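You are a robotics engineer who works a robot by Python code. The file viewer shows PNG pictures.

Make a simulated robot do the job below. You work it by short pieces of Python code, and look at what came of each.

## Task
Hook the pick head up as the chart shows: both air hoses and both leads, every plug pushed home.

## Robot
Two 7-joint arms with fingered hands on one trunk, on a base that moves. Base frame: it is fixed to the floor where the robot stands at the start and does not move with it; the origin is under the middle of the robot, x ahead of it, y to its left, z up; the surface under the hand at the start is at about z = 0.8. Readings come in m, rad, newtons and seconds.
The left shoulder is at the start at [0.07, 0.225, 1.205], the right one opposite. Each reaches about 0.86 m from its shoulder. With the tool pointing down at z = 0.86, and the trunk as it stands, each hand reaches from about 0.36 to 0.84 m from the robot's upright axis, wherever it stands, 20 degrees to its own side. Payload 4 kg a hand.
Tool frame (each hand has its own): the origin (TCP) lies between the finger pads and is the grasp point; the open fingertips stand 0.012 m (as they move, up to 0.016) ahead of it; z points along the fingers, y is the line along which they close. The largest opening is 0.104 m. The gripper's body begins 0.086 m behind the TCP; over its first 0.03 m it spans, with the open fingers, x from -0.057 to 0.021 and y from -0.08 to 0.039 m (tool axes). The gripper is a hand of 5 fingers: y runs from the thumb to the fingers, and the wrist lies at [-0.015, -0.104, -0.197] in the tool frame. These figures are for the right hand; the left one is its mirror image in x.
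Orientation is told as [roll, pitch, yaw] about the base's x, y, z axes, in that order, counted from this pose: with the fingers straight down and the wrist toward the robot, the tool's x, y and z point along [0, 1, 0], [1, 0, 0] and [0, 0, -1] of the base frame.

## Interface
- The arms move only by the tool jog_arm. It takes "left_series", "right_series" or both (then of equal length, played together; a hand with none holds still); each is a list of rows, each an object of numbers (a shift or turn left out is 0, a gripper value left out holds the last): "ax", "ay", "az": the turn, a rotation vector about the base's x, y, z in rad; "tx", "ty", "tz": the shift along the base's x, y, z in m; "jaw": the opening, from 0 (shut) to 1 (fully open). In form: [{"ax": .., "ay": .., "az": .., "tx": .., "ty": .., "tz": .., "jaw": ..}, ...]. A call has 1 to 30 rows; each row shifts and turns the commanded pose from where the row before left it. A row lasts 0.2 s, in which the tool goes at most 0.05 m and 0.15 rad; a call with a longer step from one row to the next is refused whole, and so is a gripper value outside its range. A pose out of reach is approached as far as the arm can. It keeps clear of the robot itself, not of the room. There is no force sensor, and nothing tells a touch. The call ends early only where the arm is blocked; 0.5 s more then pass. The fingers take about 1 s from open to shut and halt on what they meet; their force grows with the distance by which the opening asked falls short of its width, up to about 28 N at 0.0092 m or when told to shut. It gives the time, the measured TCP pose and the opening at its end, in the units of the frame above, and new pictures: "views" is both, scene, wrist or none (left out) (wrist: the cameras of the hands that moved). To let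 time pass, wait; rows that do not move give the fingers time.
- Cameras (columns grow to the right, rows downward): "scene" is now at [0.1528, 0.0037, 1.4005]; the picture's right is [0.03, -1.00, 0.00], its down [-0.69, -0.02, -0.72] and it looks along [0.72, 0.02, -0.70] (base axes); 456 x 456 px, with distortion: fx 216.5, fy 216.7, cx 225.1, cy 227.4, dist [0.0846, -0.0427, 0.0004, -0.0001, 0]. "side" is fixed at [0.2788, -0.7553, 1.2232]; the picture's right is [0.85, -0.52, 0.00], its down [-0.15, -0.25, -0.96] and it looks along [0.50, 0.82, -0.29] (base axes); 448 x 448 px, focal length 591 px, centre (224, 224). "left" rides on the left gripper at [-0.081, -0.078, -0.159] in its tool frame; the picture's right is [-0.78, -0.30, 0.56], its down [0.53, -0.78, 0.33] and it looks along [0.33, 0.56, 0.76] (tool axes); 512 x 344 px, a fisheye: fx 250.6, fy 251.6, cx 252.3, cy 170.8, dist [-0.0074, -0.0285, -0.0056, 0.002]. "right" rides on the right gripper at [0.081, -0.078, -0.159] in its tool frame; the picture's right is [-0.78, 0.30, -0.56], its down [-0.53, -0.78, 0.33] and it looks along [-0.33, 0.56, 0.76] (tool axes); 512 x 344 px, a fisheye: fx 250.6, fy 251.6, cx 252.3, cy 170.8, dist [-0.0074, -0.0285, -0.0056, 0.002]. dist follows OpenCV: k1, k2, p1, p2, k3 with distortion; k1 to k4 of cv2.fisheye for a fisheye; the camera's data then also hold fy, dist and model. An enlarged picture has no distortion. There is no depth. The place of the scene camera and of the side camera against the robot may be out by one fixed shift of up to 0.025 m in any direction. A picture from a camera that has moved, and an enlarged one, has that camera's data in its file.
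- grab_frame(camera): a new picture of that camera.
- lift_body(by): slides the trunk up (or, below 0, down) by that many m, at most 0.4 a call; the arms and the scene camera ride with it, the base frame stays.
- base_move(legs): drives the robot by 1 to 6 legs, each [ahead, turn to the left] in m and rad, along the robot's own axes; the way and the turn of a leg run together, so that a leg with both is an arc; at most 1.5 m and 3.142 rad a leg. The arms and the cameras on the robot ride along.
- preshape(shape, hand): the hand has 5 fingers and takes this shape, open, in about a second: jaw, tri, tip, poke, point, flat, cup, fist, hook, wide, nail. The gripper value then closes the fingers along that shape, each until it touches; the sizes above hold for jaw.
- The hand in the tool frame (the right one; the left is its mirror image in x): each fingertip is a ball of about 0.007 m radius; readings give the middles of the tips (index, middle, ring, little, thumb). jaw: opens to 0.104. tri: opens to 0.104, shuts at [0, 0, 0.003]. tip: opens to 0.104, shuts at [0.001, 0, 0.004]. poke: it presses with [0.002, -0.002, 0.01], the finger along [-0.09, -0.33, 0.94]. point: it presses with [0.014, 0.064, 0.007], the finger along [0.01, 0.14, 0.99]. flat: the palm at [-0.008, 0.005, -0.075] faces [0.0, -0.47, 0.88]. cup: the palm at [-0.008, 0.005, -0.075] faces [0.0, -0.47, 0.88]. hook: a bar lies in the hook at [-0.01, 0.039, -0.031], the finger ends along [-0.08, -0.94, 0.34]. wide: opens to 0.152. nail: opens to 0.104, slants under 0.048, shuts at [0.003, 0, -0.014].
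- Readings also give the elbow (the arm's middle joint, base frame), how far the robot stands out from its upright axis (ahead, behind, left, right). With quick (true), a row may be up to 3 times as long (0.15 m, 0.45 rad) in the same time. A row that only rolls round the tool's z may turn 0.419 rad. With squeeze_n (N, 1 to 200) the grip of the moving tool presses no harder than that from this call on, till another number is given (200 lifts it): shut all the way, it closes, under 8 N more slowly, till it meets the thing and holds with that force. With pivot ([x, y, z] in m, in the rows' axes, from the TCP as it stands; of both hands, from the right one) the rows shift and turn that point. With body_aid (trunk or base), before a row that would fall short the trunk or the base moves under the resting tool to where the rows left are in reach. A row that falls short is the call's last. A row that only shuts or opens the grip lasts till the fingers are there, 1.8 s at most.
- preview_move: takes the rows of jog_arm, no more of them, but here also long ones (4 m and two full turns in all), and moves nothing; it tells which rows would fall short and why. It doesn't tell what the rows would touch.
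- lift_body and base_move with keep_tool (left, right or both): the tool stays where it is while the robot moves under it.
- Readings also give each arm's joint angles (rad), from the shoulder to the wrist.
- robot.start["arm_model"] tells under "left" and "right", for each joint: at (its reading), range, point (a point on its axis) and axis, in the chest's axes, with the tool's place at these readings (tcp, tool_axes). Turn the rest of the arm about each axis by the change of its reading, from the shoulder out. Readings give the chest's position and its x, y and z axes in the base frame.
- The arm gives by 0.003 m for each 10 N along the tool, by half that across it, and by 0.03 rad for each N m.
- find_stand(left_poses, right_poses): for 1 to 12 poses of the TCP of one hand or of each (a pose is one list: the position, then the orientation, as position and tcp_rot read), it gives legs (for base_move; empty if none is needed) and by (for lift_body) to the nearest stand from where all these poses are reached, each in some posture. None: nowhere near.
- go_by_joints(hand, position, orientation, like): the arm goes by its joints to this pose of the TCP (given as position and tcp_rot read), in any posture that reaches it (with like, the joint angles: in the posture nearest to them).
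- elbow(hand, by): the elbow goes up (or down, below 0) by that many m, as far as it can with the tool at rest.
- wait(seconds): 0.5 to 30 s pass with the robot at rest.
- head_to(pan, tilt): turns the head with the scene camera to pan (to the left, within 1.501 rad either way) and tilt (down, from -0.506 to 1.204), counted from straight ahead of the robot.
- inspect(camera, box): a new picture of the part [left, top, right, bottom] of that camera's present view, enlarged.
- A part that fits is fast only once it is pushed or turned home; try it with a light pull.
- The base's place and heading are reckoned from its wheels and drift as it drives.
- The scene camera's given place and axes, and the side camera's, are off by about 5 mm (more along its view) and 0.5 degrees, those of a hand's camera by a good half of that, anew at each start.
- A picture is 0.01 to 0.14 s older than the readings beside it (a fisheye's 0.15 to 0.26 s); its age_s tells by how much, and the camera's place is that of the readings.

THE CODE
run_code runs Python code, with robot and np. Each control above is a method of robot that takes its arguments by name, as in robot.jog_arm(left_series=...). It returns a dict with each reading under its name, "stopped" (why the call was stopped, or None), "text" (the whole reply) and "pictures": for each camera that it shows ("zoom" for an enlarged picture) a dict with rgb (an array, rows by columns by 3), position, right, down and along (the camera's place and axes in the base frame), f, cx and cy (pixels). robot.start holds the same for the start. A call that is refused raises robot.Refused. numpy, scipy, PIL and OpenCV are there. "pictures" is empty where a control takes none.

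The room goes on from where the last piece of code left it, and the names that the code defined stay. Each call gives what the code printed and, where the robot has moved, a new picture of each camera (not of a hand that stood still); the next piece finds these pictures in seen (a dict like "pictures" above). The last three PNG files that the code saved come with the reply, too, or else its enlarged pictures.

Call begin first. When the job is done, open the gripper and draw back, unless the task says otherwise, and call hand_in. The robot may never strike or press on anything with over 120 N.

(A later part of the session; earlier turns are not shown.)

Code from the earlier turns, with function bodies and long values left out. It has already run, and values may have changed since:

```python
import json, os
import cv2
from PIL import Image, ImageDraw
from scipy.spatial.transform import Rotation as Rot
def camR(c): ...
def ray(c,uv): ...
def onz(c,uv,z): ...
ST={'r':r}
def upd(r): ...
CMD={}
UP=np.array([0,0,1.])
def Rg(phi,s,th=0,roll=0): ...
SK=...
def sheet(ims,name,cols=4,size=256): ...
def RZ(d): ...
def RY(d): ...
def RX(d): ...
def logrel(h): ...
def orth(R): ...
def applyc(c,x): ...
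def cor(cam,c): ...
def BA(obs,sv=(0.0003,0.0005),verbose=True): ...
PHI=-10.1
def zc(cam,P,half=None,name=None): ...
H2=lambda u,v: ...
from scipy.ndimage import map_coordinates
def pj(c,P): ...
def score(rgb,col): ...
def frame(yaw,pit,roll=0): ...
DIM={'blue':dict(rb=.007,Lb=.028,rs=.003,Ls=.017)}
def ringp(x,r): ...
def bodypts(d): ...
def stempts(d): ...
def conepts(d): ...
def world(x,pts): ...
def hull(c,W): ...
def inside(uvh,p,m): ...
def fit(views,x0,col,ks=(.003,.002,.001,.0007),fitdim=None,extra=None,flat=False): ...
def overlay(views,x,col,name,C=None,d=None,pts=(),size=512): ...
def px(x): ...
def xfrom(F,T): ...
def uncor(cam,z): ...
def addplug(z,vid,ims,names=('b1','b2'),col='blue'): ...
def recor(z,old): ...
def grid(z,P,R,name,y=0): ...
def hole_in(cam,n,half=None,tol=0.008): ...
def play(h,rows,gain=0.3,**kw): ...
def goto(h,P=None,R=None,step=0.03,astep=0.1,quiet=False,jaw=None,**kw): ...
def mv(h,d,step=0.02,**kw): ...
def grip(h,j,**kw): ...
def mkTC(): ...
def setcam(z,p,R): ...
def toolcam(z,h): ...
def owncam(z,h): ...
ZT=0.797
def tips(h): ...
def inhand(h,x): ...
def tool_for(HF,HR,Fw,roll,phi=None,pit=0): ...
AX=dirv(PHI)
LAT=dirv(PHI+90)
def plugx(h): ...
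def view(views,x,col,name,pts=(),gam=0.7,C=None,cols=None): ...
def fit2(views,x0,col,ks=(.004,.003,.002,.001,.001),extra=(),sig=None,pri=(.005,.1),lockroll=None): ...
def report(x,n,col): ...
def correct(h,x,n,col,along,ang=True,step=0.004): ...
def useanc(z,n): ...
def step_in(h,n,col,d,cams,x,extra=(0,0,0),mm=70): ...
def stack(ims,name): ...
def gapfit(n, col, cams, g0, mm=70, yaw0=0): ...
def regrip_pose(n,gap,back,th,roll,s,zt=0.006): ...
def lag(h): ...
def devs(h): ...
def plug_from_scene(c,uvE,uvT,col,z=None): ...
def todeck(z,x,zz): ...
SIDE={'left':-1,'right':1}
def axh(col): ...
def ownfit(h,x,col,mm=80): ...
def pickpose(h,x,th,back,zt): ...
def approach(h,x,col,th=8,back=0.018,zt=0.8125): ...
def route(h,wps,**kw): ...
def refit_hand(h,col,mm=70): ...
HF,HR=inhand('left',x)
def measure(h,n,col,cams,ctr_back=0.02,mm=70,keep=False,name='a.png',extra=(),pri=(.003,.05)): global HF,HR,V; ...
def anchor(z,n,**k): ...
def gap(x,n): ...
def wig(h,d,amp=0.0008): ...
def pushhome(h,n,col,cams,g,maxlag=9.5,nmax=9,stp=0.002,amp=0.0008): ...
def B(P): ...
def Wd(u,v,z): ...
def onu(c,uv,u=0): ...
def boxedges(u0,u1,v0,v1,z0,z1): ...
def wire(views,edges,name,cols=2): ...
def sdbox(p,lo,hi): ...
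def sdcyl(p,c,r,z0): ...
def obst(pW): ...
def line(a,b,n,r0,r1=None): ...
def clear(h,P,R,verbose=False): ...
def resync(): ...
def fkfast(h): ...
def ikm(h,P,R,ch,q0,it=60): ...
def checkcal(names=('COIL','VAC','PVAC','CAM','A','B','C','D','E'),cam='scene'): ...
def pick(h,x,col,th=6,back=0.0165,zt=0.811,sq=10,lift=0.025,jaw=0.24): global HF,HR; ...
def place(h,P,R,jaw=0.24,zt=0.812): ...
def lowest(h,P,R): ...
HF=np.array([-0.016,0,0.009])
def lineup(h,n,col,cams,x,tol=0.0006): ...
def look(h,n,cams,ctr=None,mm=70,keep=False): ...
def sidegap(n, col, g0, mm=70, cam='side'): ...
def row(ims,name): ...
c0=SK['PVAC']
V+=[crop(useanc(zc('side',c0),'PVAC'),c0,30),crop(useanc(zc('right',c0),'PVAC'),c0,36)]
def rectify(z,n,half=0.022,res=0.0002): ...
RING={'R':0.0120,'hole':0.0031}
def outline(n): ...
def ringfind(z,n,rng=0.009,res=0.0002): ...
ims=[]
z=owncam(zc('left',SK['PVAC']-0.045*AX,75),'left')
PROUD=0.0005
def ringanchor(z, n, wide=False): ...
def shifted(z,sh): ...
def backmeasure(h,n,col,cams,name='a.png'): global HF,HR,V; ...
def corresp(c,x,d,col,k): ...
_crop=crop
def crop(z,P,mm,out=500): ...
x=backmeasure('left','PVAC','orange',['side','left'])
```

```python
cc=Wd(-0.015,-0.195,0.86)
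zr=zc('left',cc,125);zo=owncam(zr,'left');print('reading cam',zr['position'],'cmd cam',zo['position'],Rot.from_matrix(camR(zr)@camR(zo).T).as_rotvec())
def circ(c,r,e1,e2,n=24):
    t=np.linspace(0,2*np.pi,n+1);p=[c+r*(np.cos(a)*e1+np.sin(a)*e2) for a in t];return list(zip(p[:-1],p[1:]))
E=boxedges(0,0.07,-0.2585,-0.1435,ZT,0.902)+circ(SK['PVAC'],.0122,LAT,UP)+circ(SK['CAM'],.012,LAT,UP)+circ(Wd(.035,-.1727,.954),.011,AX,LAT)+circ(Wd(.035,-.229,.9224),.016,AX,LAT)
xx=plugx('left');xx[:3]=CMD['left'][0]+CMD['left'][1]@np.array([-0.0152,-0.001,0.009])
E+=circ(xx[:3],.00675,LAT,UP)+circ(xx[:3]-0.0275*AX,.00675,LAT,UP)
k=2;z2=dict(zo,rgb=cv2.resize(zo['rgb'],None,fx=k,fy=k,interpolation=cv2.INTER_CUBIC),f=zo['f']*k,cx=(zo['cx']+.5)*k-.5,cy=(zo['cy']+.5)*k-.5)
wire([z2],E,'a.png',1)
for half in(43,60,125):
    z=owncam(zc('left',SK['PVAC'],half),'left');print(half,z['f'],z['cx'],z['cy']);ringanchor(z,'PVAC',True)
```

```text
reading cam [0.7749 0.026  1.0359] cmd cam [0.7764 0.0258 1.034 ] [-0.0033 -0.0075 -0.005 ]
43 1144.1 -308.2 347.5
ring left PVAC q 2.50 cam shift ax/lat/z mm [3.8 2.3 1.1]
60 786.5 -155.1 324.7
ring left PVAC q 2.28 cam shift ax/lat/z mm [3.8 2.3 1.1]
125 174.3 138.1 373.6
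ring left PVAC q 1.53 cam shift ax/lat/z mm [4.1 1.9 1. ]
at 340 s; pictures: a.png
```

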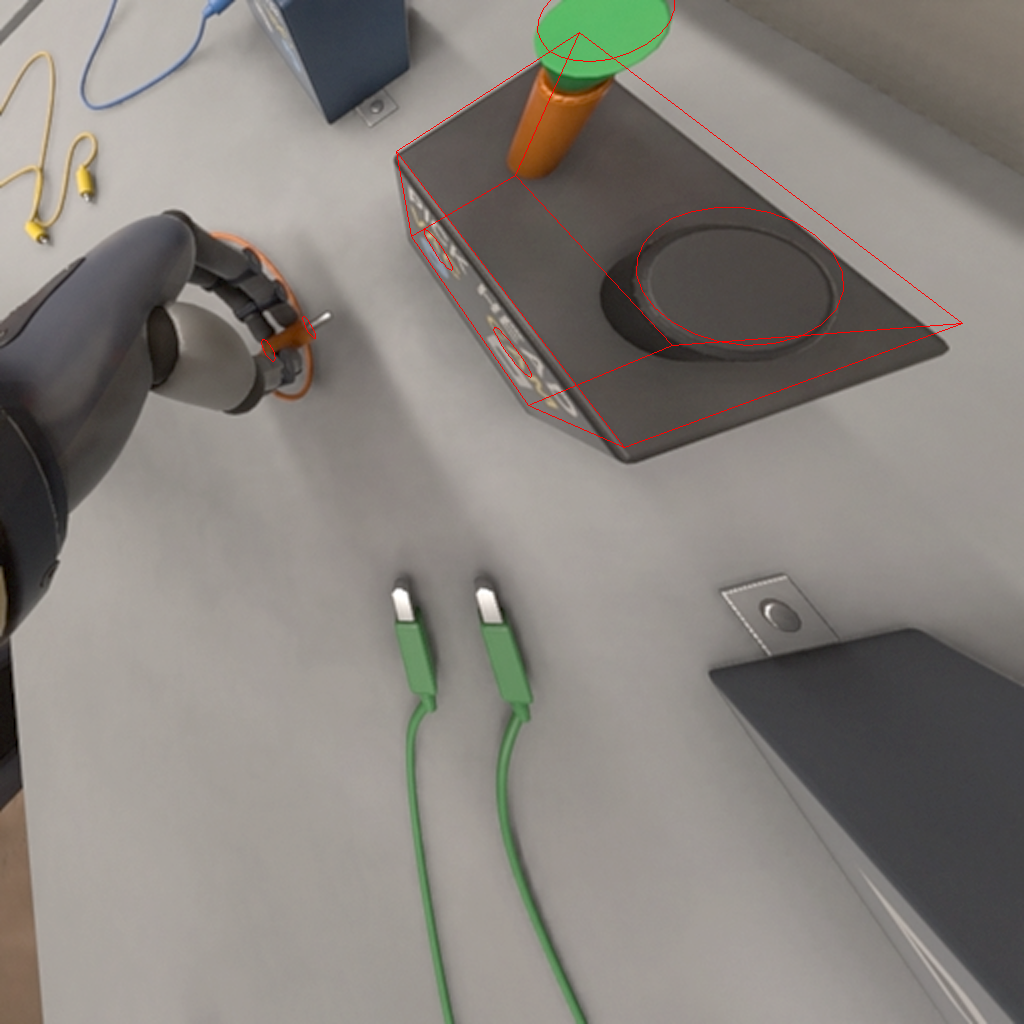

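```python
x0=plugx('left');pc=x0[:3]-0.012*AX;VA=[]
for cam,n in[('side','PVAC'),('right','PVAC'),('scene','VAC'),('left','PVAC')]:
    zs_=zc(cam,SK[n]);zp=zc(cam,pc)
    if cam=='left': zs_,zp=owncam(zs_,'left'),owncam(zp,'left')
    else: print(cam,'same pose',np.abs(zs_['position']-zp['position']).max())
    sh,q,vis=ringanchor(zs_,n,wide=cam=='left');VA.append(crop(shifted(zp,sh),pc,90 if cam!='right' else 130))
view(VA,x,'orange','a.png',gam=0.6)
checkcal(('OUT','AIR','COIL','VAC','A','B','C','D','E'));checkcal(('COIL','VAC','PVAC','CAM','A','B','C'),'right')
```

```text
side same pose 0.0
ring side PVAC q 3.02 cam shift ax/lat/z mm [ 0.2 -0.1  0. ]
right same pose 0.0
ring right PVAC q 2.87 cam shift ax/lat/z mm [-0.4  0.3 -0.4]
scene same pose 0.0
ring scene VAC q 2.60 cam shift ax/lat/z mm [-0.8  1.3  0.1]
ring left PVAC q 2.47 cam shift ax/lat/z mm [3.8 2.3 1.1]
scene [('COIL', [1.6, -0.1]), ('VAC', [1.5, -0.3]), ('A', [1.2, 0.5]), ('B', [1.1, 0.5]), ('C', [1.2, 0.5]), ('D', [1.2, 0.5]), ('E', [1.1, 0.5])]
right [('PVAC', [1.0, 0.1]), ('CAM', [0.9, 0.2]), ('A', [0.8, 0.4]), ('B', [0.9, 0.5])]
at 340 s; pictures: a.png
```

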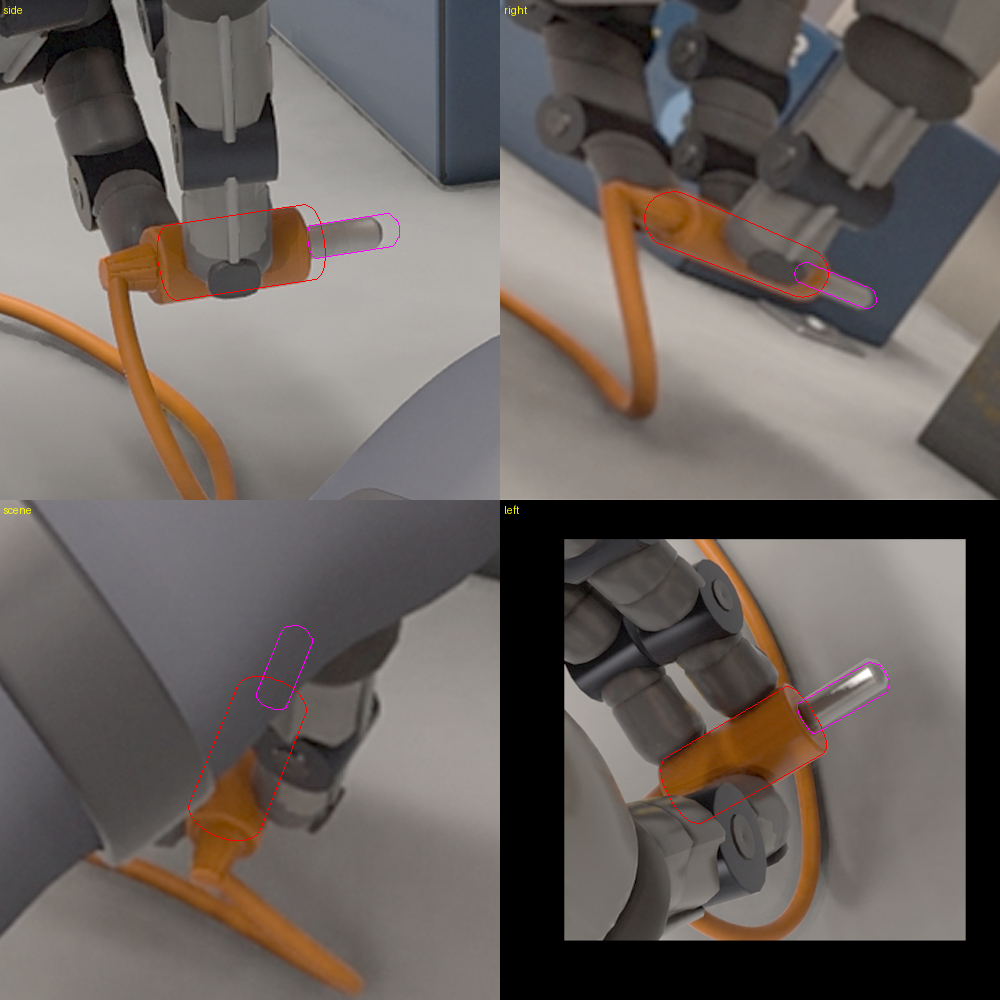

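```python
_zc=zc
def settle():
    if ST.get('tw')!=ST['r']['time_s']:
        upd(robot.wait(seconds=0.5));ST['tw']=ST['r']['time_s']
def zc(cam,P,half=None,name=None):
    settle();return _zc(cam,P,half,name)
x=backmeasure('left','PVAC','orange',['side','left'])
```

```text
ring side PVAC q 3.01 cam shift ax/lat/z mm [ 0.2 -0.1  0. ]
ring left PVAC q 2.69 cam shift ax/lat/z mm [0.6 2.4 0.7]
tip rel socket mm: along -62.2 left -0.2 up -1.2 | yaw err 1.0 pitch 0.6 roll -11.9 | shoulder gap 78.2
HF [-0.0145  0.0017  0.0104] w 0.0092 n [32, 33] shifts [[0.01, 0.01], [-0.02, -0.0]]
at 341 s; pictures: scene, side, a.png
```

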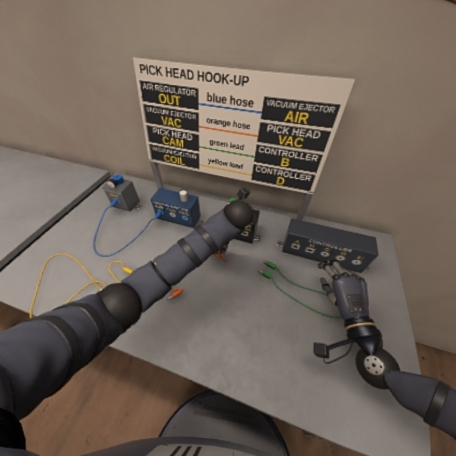

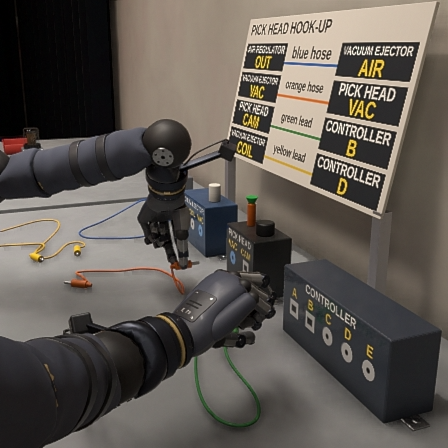

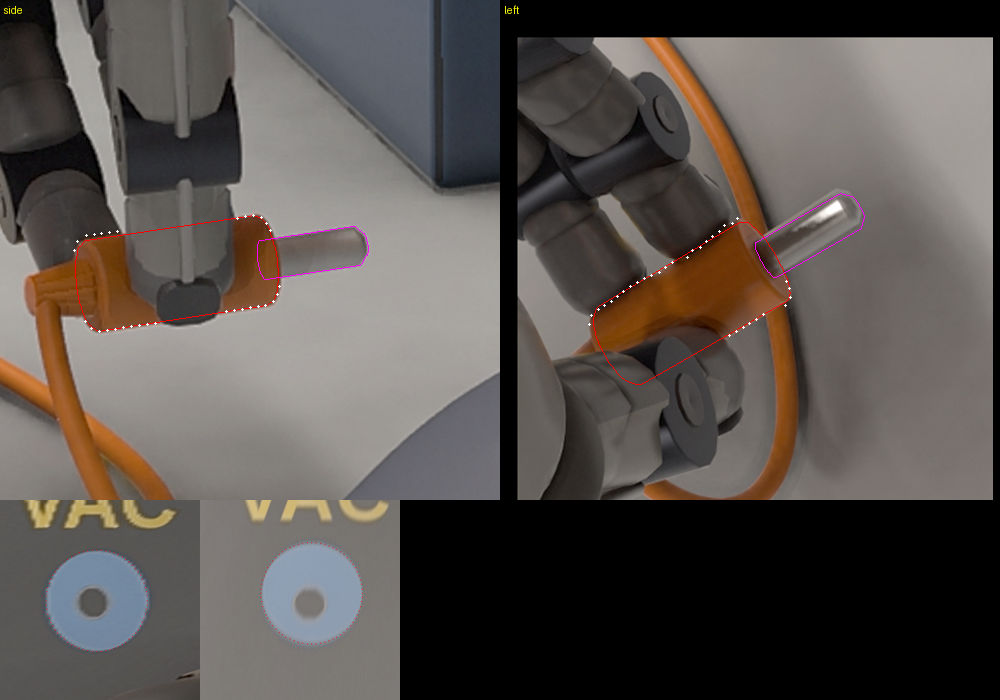

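```python
def goin(h,n,col,x,dl=0.0,first=0.0045):
    Ls=DIM[col]['Ls'];e=world(x,np.array([[Ls,0,0]]))[0]-SK[n]
    mv(h,(-0.004-e@AX)*AX+(dl-e@LAT)*LAT-e[2]*UP,step=0.008,gain=0,quiet=True)
    z=anchor(zc('side',SK[n]-0.014*AX),n) if False else None
    x=side1(h,n,col,Ls+0.004)[0];e=world(x,np.array([[Ls,0,0]]))[0]-SK[n]
    mv(h,-e[2]*UP,gain=0,quiet=True)
    mv(h,(first-e@AX)*AX,step=0.002,gain=0,quiet=True);print(*devs(h)[:2])
    return side1(h,n,col,[Ls-first+0.001,Ls])
def side1(h,n,col,g0,cam='side',mm=70):
    ctr=SK[n]-0.014*AX;z=crop(shifted(zc(cam,ctr),SH[cam]),ctr,mm);best=None
    for g in np.atleast_1d(g0):
        o=fit2([z],np.r_[SK[n]-g*AX,np.radians(PHI),0,0],col,ks=(.003,.002,.0015,.001),pri=(.002,.04));nn=len(o[2][0])
        if best is None or nn>best[0]: best=(nn,o)
    x,VV,C,sh=best[1];view(VV,x,col,'t.png',pts=[SK[n]],C=C);im=Image.open('t.png').copy();os.remove('t.png')
    o=z['position'];d=x[:3]-o;x=x.copy();x[:3]=o+d*((SK[n]-o)@LAT)/(d@LAT);x[3]=np.radians(PHI)
    print('  gap %.1f shoulder up %.1f pitch %.1f (n=%d)'%(gap(x,n)*1e3,(x[2]-SK[n][2])*1e3,np.degrees(x[4]),best[0]));return x,im
SH={'side':np.array([0.2,-0.1,0])@np.array([AX,LAT,UP])/1e3}
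x,i1=goin('left','PVAC','orange',x,dl=-0.0004);g=gap(x,'PVAC');ims=[i1]
if g<0.0142:
    wig('left',0.0035,0.0005);wig('left',0.0035,0.0005);print(*devs('left')[:2])
    x,i1=side1('left','PVAC','orange',[g-0.006,g-0.003]);ims.append(i1);g=gap(x,'PVAC')
row(ims,'a.png')
```

```text
gap 18.3 shoulder up -0.7 pitch 0.8 (n=34)
lag ax 0.3 lat 1.3 z -0.5 rot [-4. -3. -4.]
  gap 11.5 shoulder up -0.5 pitch 1.6 (n=34)
lag ax 0.5 lat 0.4 z -0.2 rot [-0. -0. -6.]
  gap 6.0 shoulder up -0.5 pitch 1.1 (n=34)
at 348 s; pictures: scene, left, side, a.png
```

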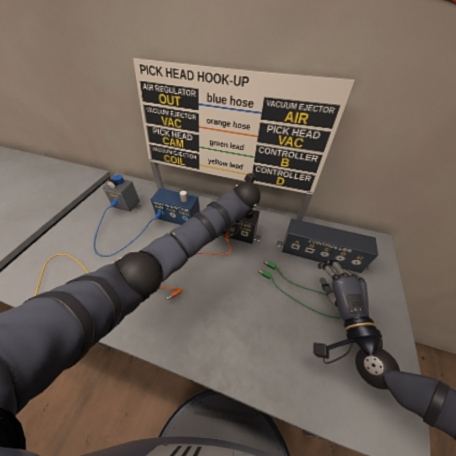

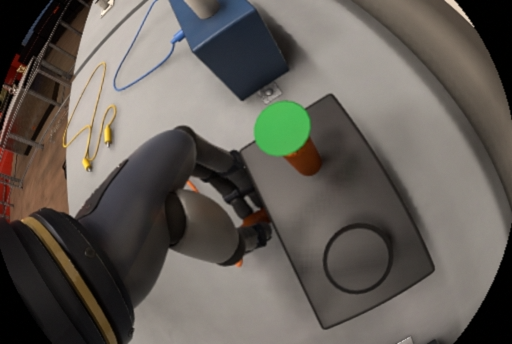

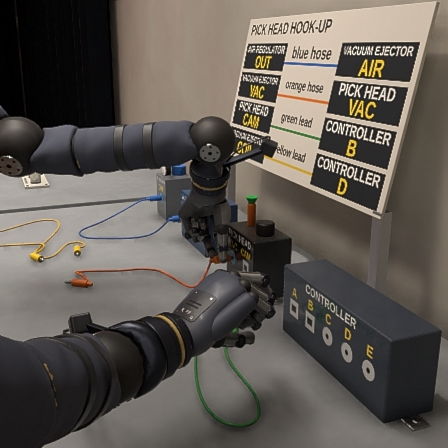

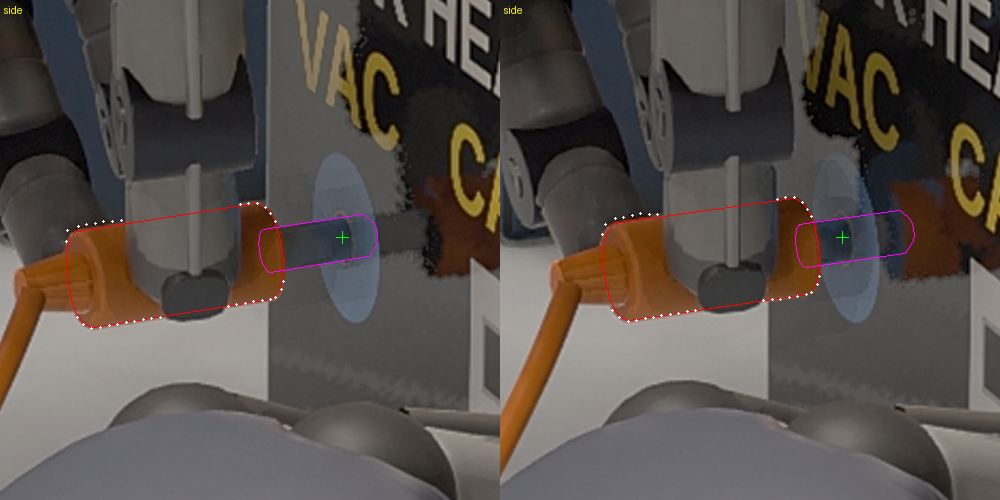

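```python
def regrip(h,backnow,roll,back=0.0165,th=15,zt=0.008,znow=0.009,sq=25,jaw=0.2,lagfix=0.0):
    P,R=CMD[h];F=P+R@np.array([SIDE[h]*backnow,0,znow])-lagfix*AX
    upd(robot.jog_arm(**{h+'_series':[{'jaw':jaw},{}]}))
    R1=Rg(PHI,SIDE[h],th,roll);P1=F-back*AX-zt*R1[:,2]
    goto(h,P1,R1,step=0.003,astep=0.04,gain=0,quiet=True);grip(h,0.0,squeeze_n=sq)
def pushhome(h,n,col,g,maxlag=9,nmax=9,stp=0.002,amp=0.0008,cam='side',ghome=0.0):
    l0=0
    for i in range(nmax):
        wig(h,stp,amp);print(*devs(h)[:2],end=' ')
        x,im=side1(h,n,col,[g,max(0,g-0.002),max(0,g-.005)],cam);g=gap(x,n)
        if g<ghome or lag(h)>maxlag: break
    return g,im
regrip('left',0.0145,-12,lagfix=0.001)
x,i0=side1('left','PVAC','orange',[g]);g=gap(x,'PVAC')
g,i1=pushhome('left','PVAC','orange',g,ghome=0.0002)
row([i0,i1],'a.png')
```

```text
width 0.0047 [[-0.0076, 0.0053, 0.0029], [0.0078, 0.0093, 0.0045]] [-0.0013, -0.0064, 0.0018]
  gap 5.7 shoulder up -1.2 pitch 5.5 (n=43)
lag ax 0.4 lat -1.5 z -3.5 rot [-3.  0. -1.]   gap 5.6 shoulder up -1.2 pitch 5.5 (n=42)
lag ax 1.7 lat -1.0 z -3.7 rot [-1. -0. -1.]   gap 5.6 shoulder up -1.3 pitch 5.3 (n=42)
lag ax 2.3 lat 0.3 z -3.5 rot [-3.  0. -1.]   gap 5.5 shoulder up -1.4 pitch 5.5 (n=43)
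lag ax 0.8 lat 0.2 z -3.3 rot [-1. -2. -1.]   gap 5.5 shoulder up -1.5 pitch 5.3 (n=41)
lag ax 1.3 lat -1.7 z -5.1 rot [-3.  0. -1.]   gap 5.5 shoulder up -1.5 pitch 5.3 (n=43)
lag ax 1.8 lat -1.0 z -3.5 rot [ 1. -4. -3.]   gap 5.7 shoulder up -1.5 pitch 5.2 (n=42)
lag ax 1.7 lat -0.5 z -4.2 rot [ 1. -2. -3.]   gap 5.8 shoulder up -1.6 pitch 5.3 (n=42)
lag ax 3.9 lat -0.8 z -4.0 rot [-2.  4. -1.]   gap 5.8 shoulder up -1.5 pitch 5.2 (n=42)
lag ax 5.7 lat -1.0 z -3.9 rot [ 1.  5. -2.]   gap 5.9 shoulder up -1.5 pitch 5.1 (n=42)
at 371 s; pictures: scene, left, side, a.png
```

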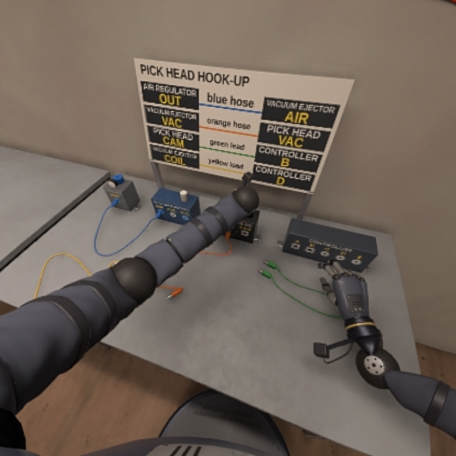

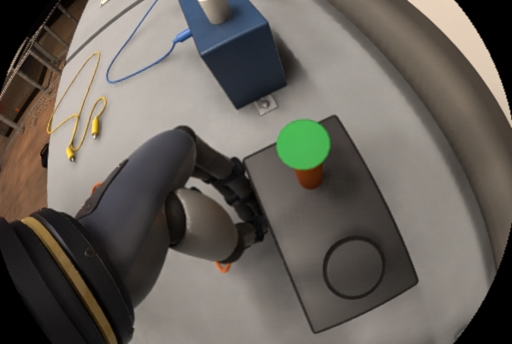

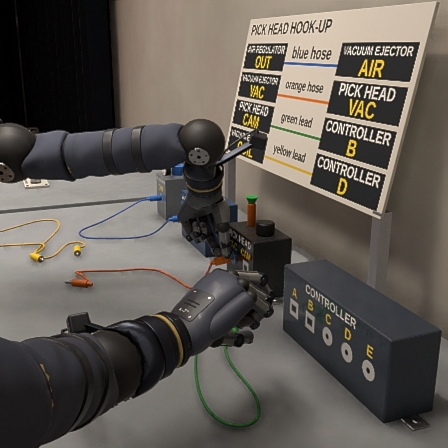

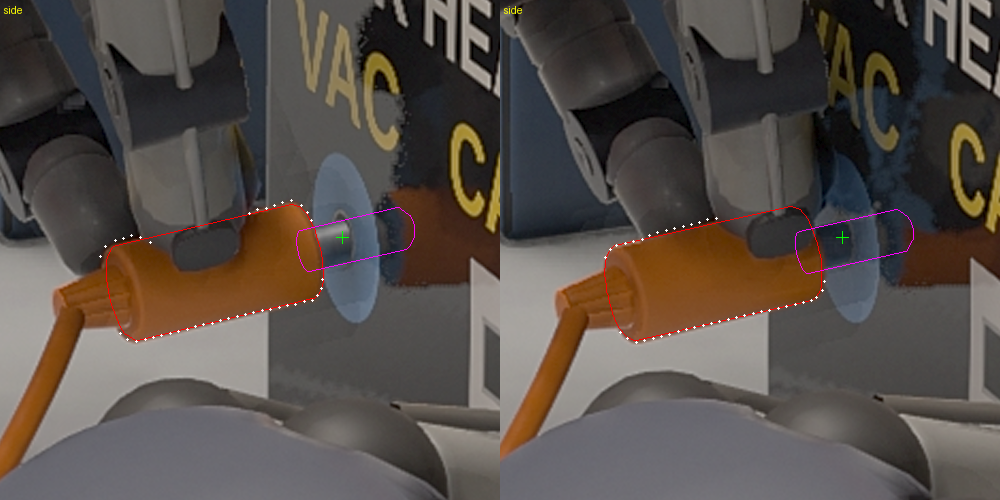

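```python
mv('left',-0.005*AX,step=0.003,gain=0,quiet=True)
upd(robot.jog_arm(left_series=[{'jaw':0.22},{}]))
mv('left',-0.013*AX+[0,0,-0.0035],step=0.004,gain=0,quiet=True);print(*devs('left')[:2])
x,i0=side1('left','PVAC','orange',[0.0057])
cc=SK['PVAC']-0.02*AX;z=crop(owncam(zc('left',cc),'left'),cc,70);view([z],None,'orange','a.png');row([i0,Image.open('a.png').copy()],'a.png')
```

```text
lag ax -1.1 lat 1.2 z -0.4 rot [-2. -2. -5.]
  gap 5.6 shoulder up -1.1 pitch 4.0 (n=30)
at 375 s; pictures: scene, left, side, a.png
```

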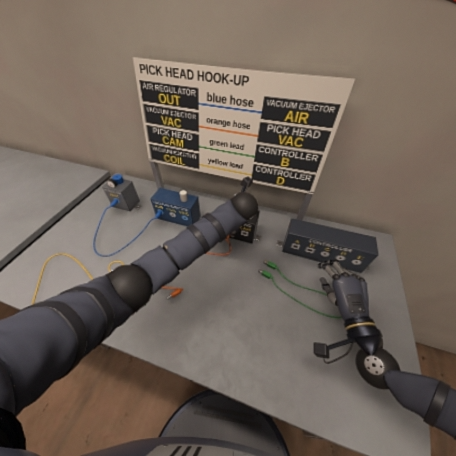

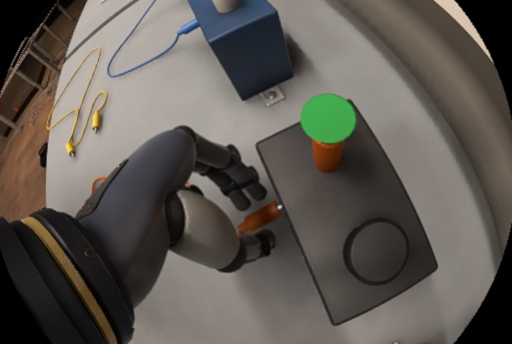

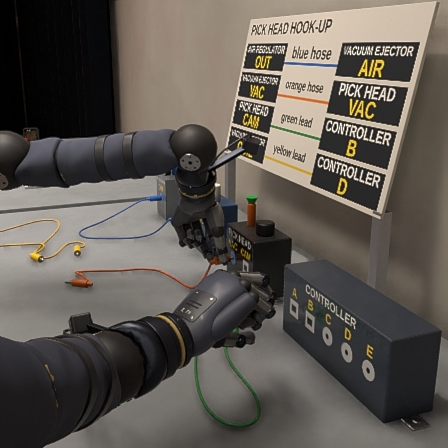

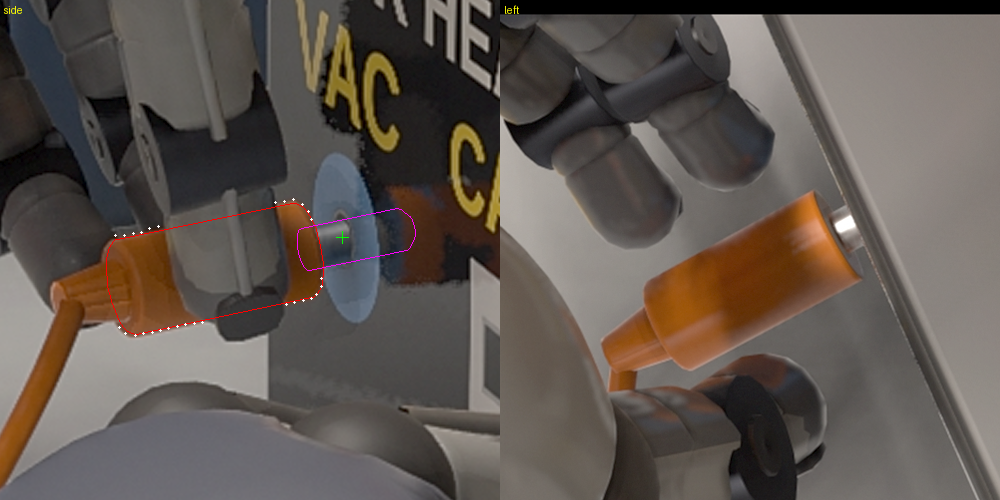

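```python
mv('left',-0.001*LAT-0.0005*AX+[0,0,-0.0015],gain=0,quiet=True)
grip('left',0.0,squeeze_n=10)
mv('left',[0,0,0.002],gain=0,quiet=True)
grip('left',0.0,squeeze_n=22);print(*devs('left')[:2])
x,i0=side1('left','PVAC','orange',[0.0057]);g=gap(x,'PVAC')
z=crop(owncam(zc('left',cc),'left'),cc,70);view([z],None,'orange','a.png');row([i0,Image.open('a.png').copy()],'a.png')
```

```text
width 0.0093 [[-0.01, 0.0126, 0.0036], [0.0086, 0.0112, 0.0032]] [-0.0008, -0.0118, 0.0034]
width 0.0075 [[-0.0077, 0.0128, 0.0031], [0.007, 0.0104, 0.004]] [-0.0015, -0.0117, 0.0028]
lag ax -0.4 lat 1.8 z -1.1 rot [-3.  0. -6.]
  gap 5.5 shoulder up -0.0 pitch 0.9 (n=30)
at 379 s; pictures: scene, left, side, a.png
```

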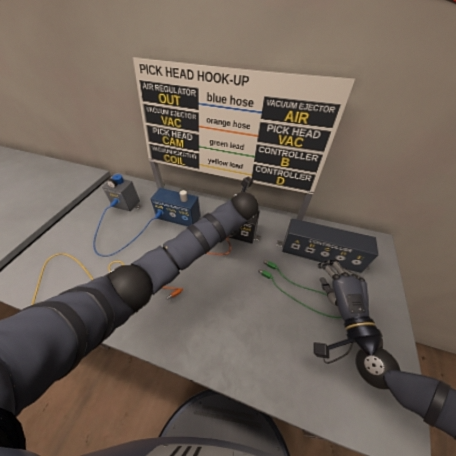

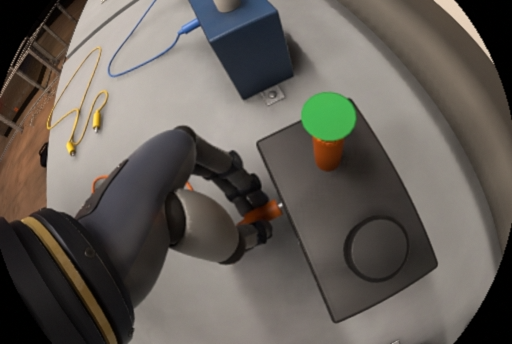

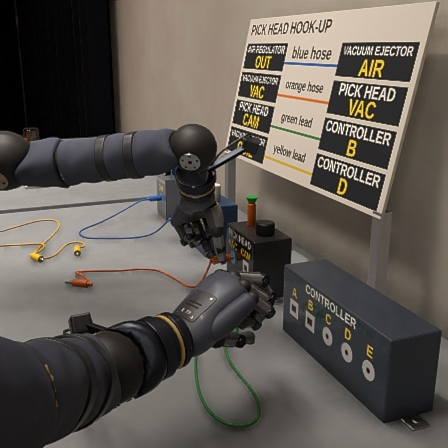

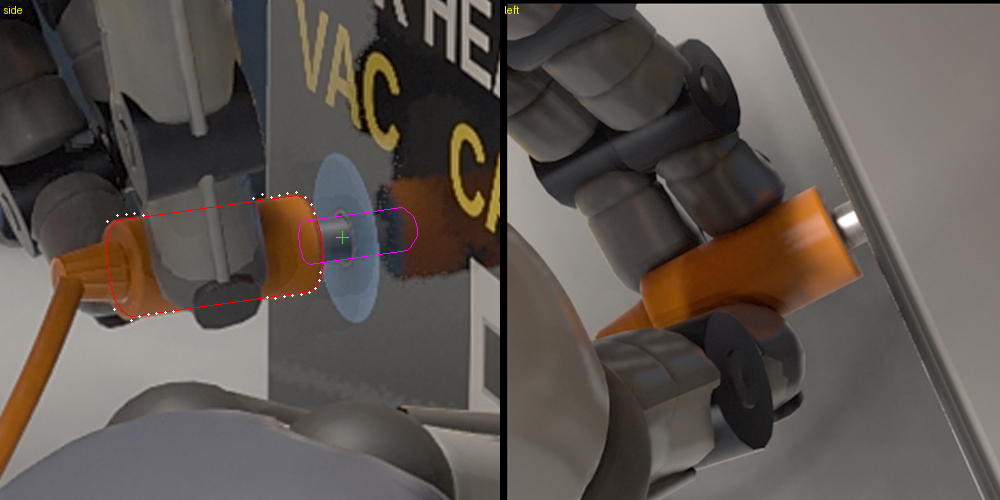

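```python
g,i1=pushhome('left','PVAC','orange',g,ghome=0.0001,nmax=8,maxlag=7.5)
row([i1],'a.png')
```

```text
lag ax 0.6 lat 0.1 z -0.4 rot [-2. -2. -2.]   gap 5.4 shoulder up -0.1 pitch 0.5 (n=31)
lag ax 1.9 lat 0.0 z -0.5 rot [-1.  1. -3.]   gap 4.7 shoulder up -0.3 pitch 0.7 (n=30)
lag ax 2.0 lat -0.1 z -0.8 rot [-1.  3. -3.]   gap 4.0 shoulder up -0.1 pitch -0.0 (n=29)
lag ax 3.8 lat -0.2 z -1.1 rot [-1.  3. -2.]   gap 3.3 shoulder up -0.1 pitch 0.0 (n=30)
lag ax 2.9 lat 0.5 z -1.7 rot [-1.  4. -2.]   gap -0.6 shoulder up -0.2 pitch 1.0 (n=31)
at 389 s; pictures: scene, left, side, a.png
```

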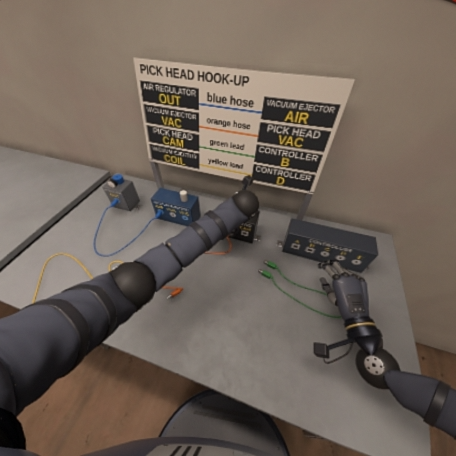

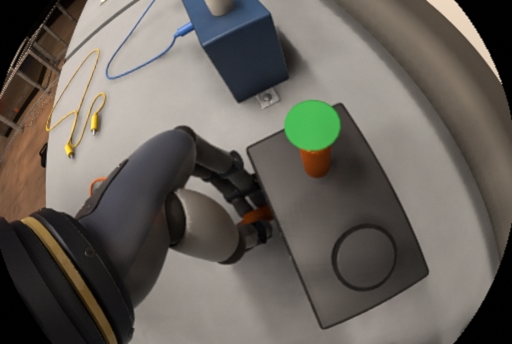

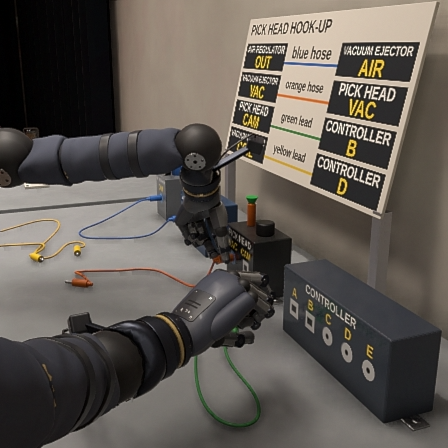

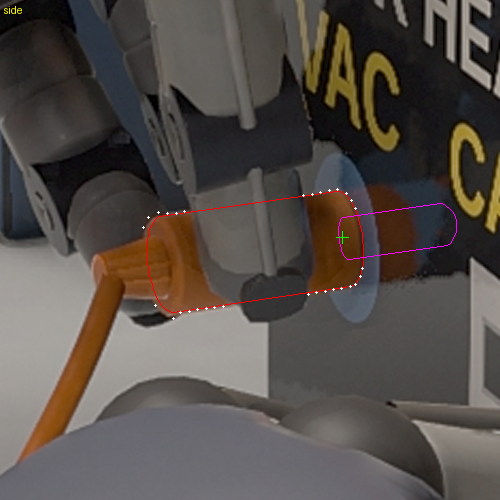

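```python
def finish(h,n,col,cam='side',pull=0.0075,jaw=0.22):
    mv(h,0.001*AX,gain=0,quiet=True);side1(h,n,col,0,cam)
    mv(h,-pull*AX,step=0.002,gain=0,quiet=True);print('pull',*devs(h)[:2]);side1(h,n,col,[0,0.003],cam)
    mv(h,0.002*AX,gain=0,quiet=True)
    upd(robot.jog_arm(**{h+'_series':[{'jaw':jaw},{}]}))
    mv(h,-0.006*AX+[0,0,0.03],step=0.008,quiet=True);mv(h,-0.04*AX+[0,0,0.03],step=0.02,quiet=True)
    return side1(h,n,col,[0,0.003],cam)
x,i1=finish('left','PVAC','orange')
route('left',[([0.70,0.2,0.93],Rg(-70,-1,6)),([0.64,0.26,0.93],Rg(-130,-1,6))])
def find(col,Pc,half=45):
    z=zc('scene',Pc,half);S=score(z['rgb'],col);m=(S>{'orange':.22,'yellow':.25,'green':.15,'blue':.25}[col]).astype(np.uint8);sc=z['f']/((np.array(Pc)-z['position'])@z['along'])
    k=int(0.008*sc)|1;mo=cv2.morphologyEx(m,cv2.MORPH_OPEN,cv2.getStructuringElement(cv2.MORPH_ELLIPSE,(k,k)));n,lab,st,cen=cv2.connectedComponentsWithStats(mo);out=[]
    for i in range(1,n):
        ys,xs=np.nonzero(lab==i);pts=np.array([onz(z,(a,b),ZT+axh(col)) for a,b in zip(xs[::7],ys[::7])]);c=pts.mean(0);a=np.linalg.svd(pts-c)[2][0]
        def val(s):
            uv=pj(z,np.array([c+s*a*d for d in(0.017,0.019,0.021)]));return map_coordinates(S,[uv[:,1],uv[:,0]],order=1,mode='nearest').mean()
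        if val(1)>val(-1): a=-a
        x0=np.r_[c+a*DIM[col]['Lb']/2,np.arctan2(a[1],a[0]),0,0]
        x,d,C,e=fit([z],x0,col,ks=(.004,.002,.001),flat=True);x=todeck(z,x,ZT+axh(col));print(col,px(x),B(x[:3]),len(C[0]));out.append(x)
    return z,out
z,out=find('orange',[0.56,0.18,0.8])
view([crop(z,out[0][:3],160)],out[0],'orange','a.png');row([i1,Image.open('a.png').copy()],'a.png')
```

```text
gap -0.9 shoulder up -0.0 pitch 0.5 (n=30)
pull lag ax -2.9 lat 1.0 z -2.0 rot [-0. -4. -8.]
  gap -0.9 shoulder up -0.0 pitch 0.9 (n=32)
  gap -0.7 shoulder up 0.1 pitch 0.7 (n=54)
left P [0.6417, 0.2591, 0.931] rpy [ -5.8  -0.2 -40.1] w 0.0218 q [0.663, 1.229, -0.942, 1.965, 1.367, -0.806, -0.065] elb [0.3279, 0.5268, 1.1685]
orange F [0.57   0.2032 0.8038] yaw 133.9 pitch 0.0 roll 0.0 [-0.2655 -0.0804  0.8038] 51
at 402 s; pictures: scene, left, side, a.png
```

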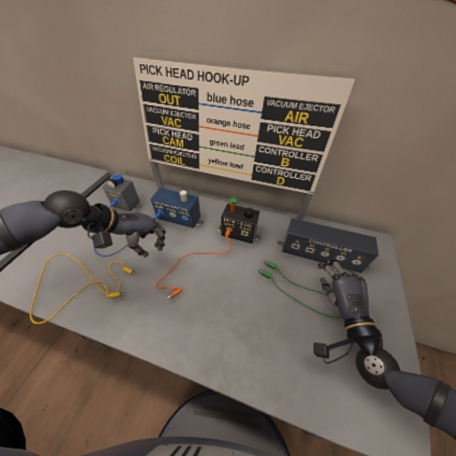

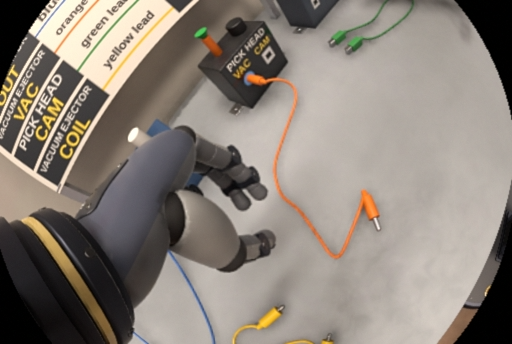

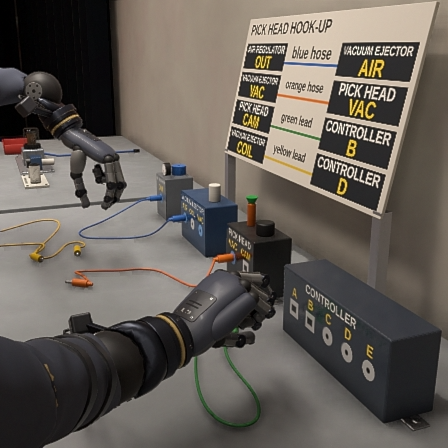

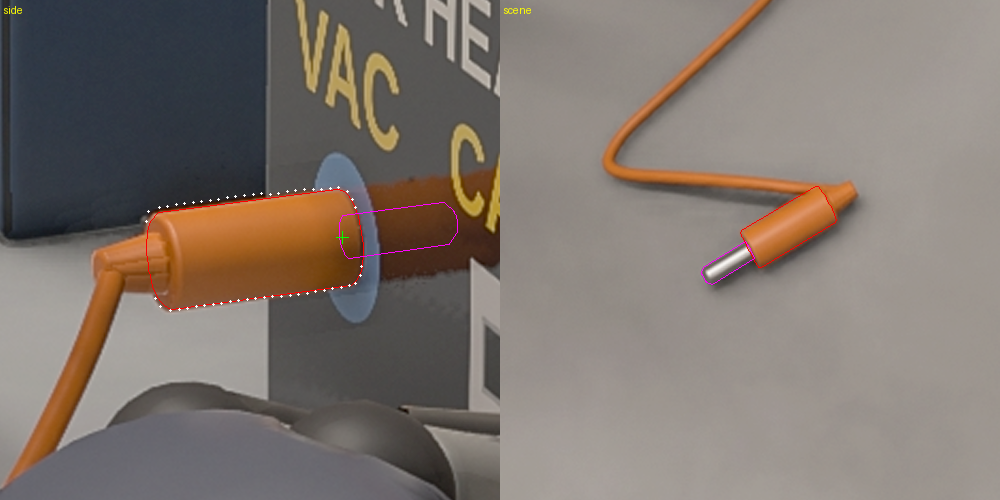

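```python
x=out[0].copy();x[3]-=2*np.pi
P,R=pickpose('left',x,6,0.0175,0.87)
route('left',[([0.61,0.22,0.90],Rg(-180,-1,6)),(P,R)])
pick('left',x,'orange',back=0.0175)
```

```text
left P [0.5824, 0.1905, 0.8696] rpy [  -6.1    0.3 -136.2] w 0.0218 q [0.864, 0.737, -1.145, 1.569, 1.702, -1.627, -1.607] elb [0.4423, 0.4321, 1.0984]
left P [0.5829, 0.1896, 0.8498] rpy [  -6.2    0.1 -136. ] w 0.0218 q [0.84, 0.719, -1.155, 1.527, 1.679, -1.604, -1.642] elb [0.4426, 0.4231, 1.0924]
own F [0.5723 0.2027 0.8038] yaw -226.6 pitch 0.0 roll 0.0 43
own F [0.5722 0.2027 0.8038] yaw -226.4 pitch 0.0 roll -0.0 49
left P [0.5861, 0.1886, 0.8126] rpy [  -5.7   -0.2 -136.5] w 0.0219 q [0.799, 0.674, -1.171, 1.426, 1.641, -1.564, -1.728] elb [0.4417, 0.4127, 1.0783]
own F [0.5719 0.2038 0.8038] yaw -226.1 pitch 0.0 roll -0.0 49
width 0.0057 [[-0.0087, 0.01, 0.0049], [0.008, 0.012, 0.0035]] [0.0009, -0.0132, 0.0027]
lag ax -0.4 lat 1.9 z -2.3 rot [-1.  0.  5.]
width 0.0057
at 414 s; pictures: scene, left, side, a.png
```

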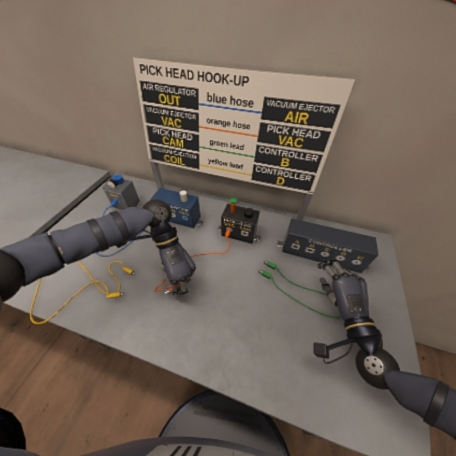

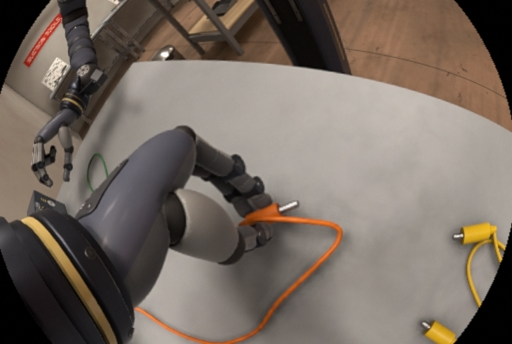

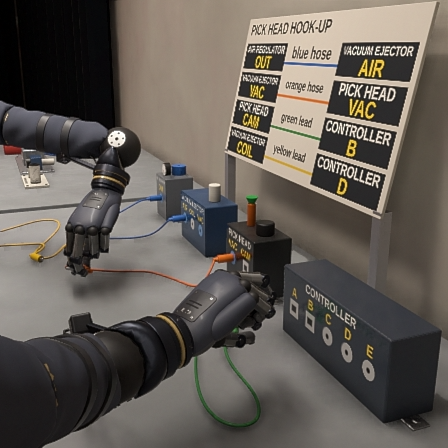

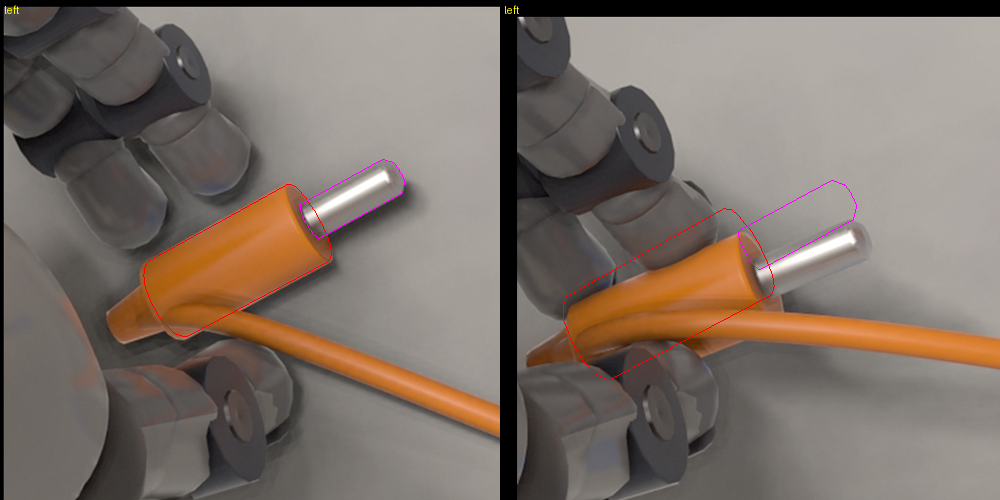

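```python
Rq=Rg(-205,-1,6)
route('left',[([0.54,0.215,0.835],Rq),([0.495,0.235,0.83],Rq)],step=0.012)
place('left',np.array([0.495,0.235,0]),Rq,jaw=0.3,zt=0.815)
z=crop(owncam(zc('left',[0.51,0.23,0.8],80),'left'),np.array([0.51,0.23,0.8]),160)
view([z],None,'orange','a.png')
```

```text
left P [0.4955, 0.2347, 0.8306] rpy [  -6.    -0.1 -114.6] w 0.0057 q [0.565, 1.072, -1.087, 1.857, 1.707, -1.241, -1.431] elb [0.3449, 0.505, 1.1194]
left P [0.4944, 0.2344, 0.8265] rpy [  -6.1   -0.2 -114.6] w 0.0057 q [0.56, 1.065, -1.091, 1.848, 1.702, -1.236, -1.436] elb [0.3427, 0.5023, 1.1167]
at 421 s; pictures: scene, left, side, a.png
```

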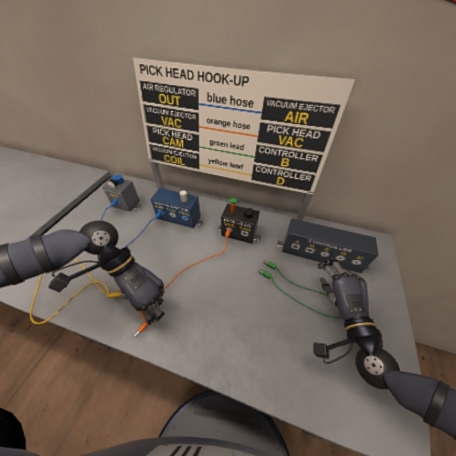

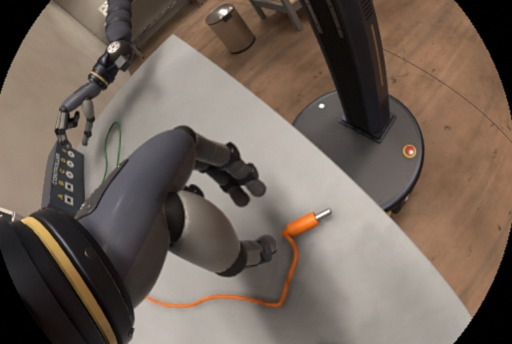

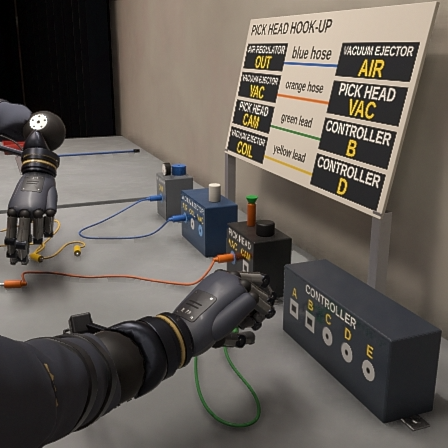

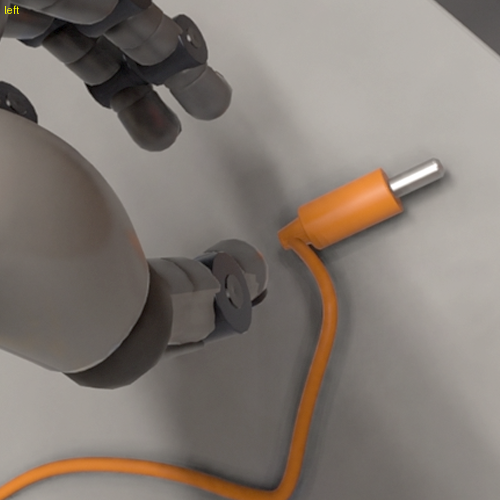

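```python
x0=np.r_[0.48,0.245,0.8038,np.radians(-205),0,0]
F=onz(z,(393,190),0.8038);T_=onz(z,(442,166),0.8038);x0=xfrom(F,T_);x0[3]-=2*np.pi*(x0[3]>0);print(px(x0))
x,_=ownfit('left',x0,'orange')
pick('left',x,'orange',back=0.0165,zt=0.8115)
```

```text
F [0.4668 0.2553 0.8038] yaw -205.6 pitch 0.0 roll 0.0
own F [0.4667 0.2548 0.8038] yaw -206.4 pitch -0.0 roll -0.0 54
left P [0.4818, 0.2471, 0.8487] rpy [  -6.1   -0.2 -116.3] w 0.0313 q [0.555, 1.14, -1.059, 1.927, 1.737, -1.265, -1.442] elb [0.3331, 0.5151, 1.1356]
width 0.0266 [[-0.0087, 0.0202, 0.0041], [0.009, 0.0195, 0.0036]] [-0.0003, -0.021, 0.0031]
own F [0.4669 0.2554 0.8038] yaw -207.0 pitch 0.0 roll -0.0 46
own F [0.4669 0.2532 0.8038] yaw -205.8 pitch 0.0 roll -0.0 53
left P [0.4817, 0.245, 0.8133] rpy [  -5.8    0.2 -115.7] w 0.0266 q [0.539, 1.096, -1.119, 1.854, 1.698, -1.201, -1.485] elb [0.3354, 0.5103, 1.1219]
own F [0.4686 0.2525 0.8038] yaw -207.3 pitch 0.0 roll -0.0 51
width 0.0109 [[-0.0085, 0.0094, 0.0039], [0.008, 0.0119, 0.0031]] [-0.0001, -0.0132, 0.0033]
lag ax 0.3 lat 1.0 z -0.8 rot [-0. -5. -0.]
width 0.0101
at 430 s; pictures: scene, left, side, a.png
```

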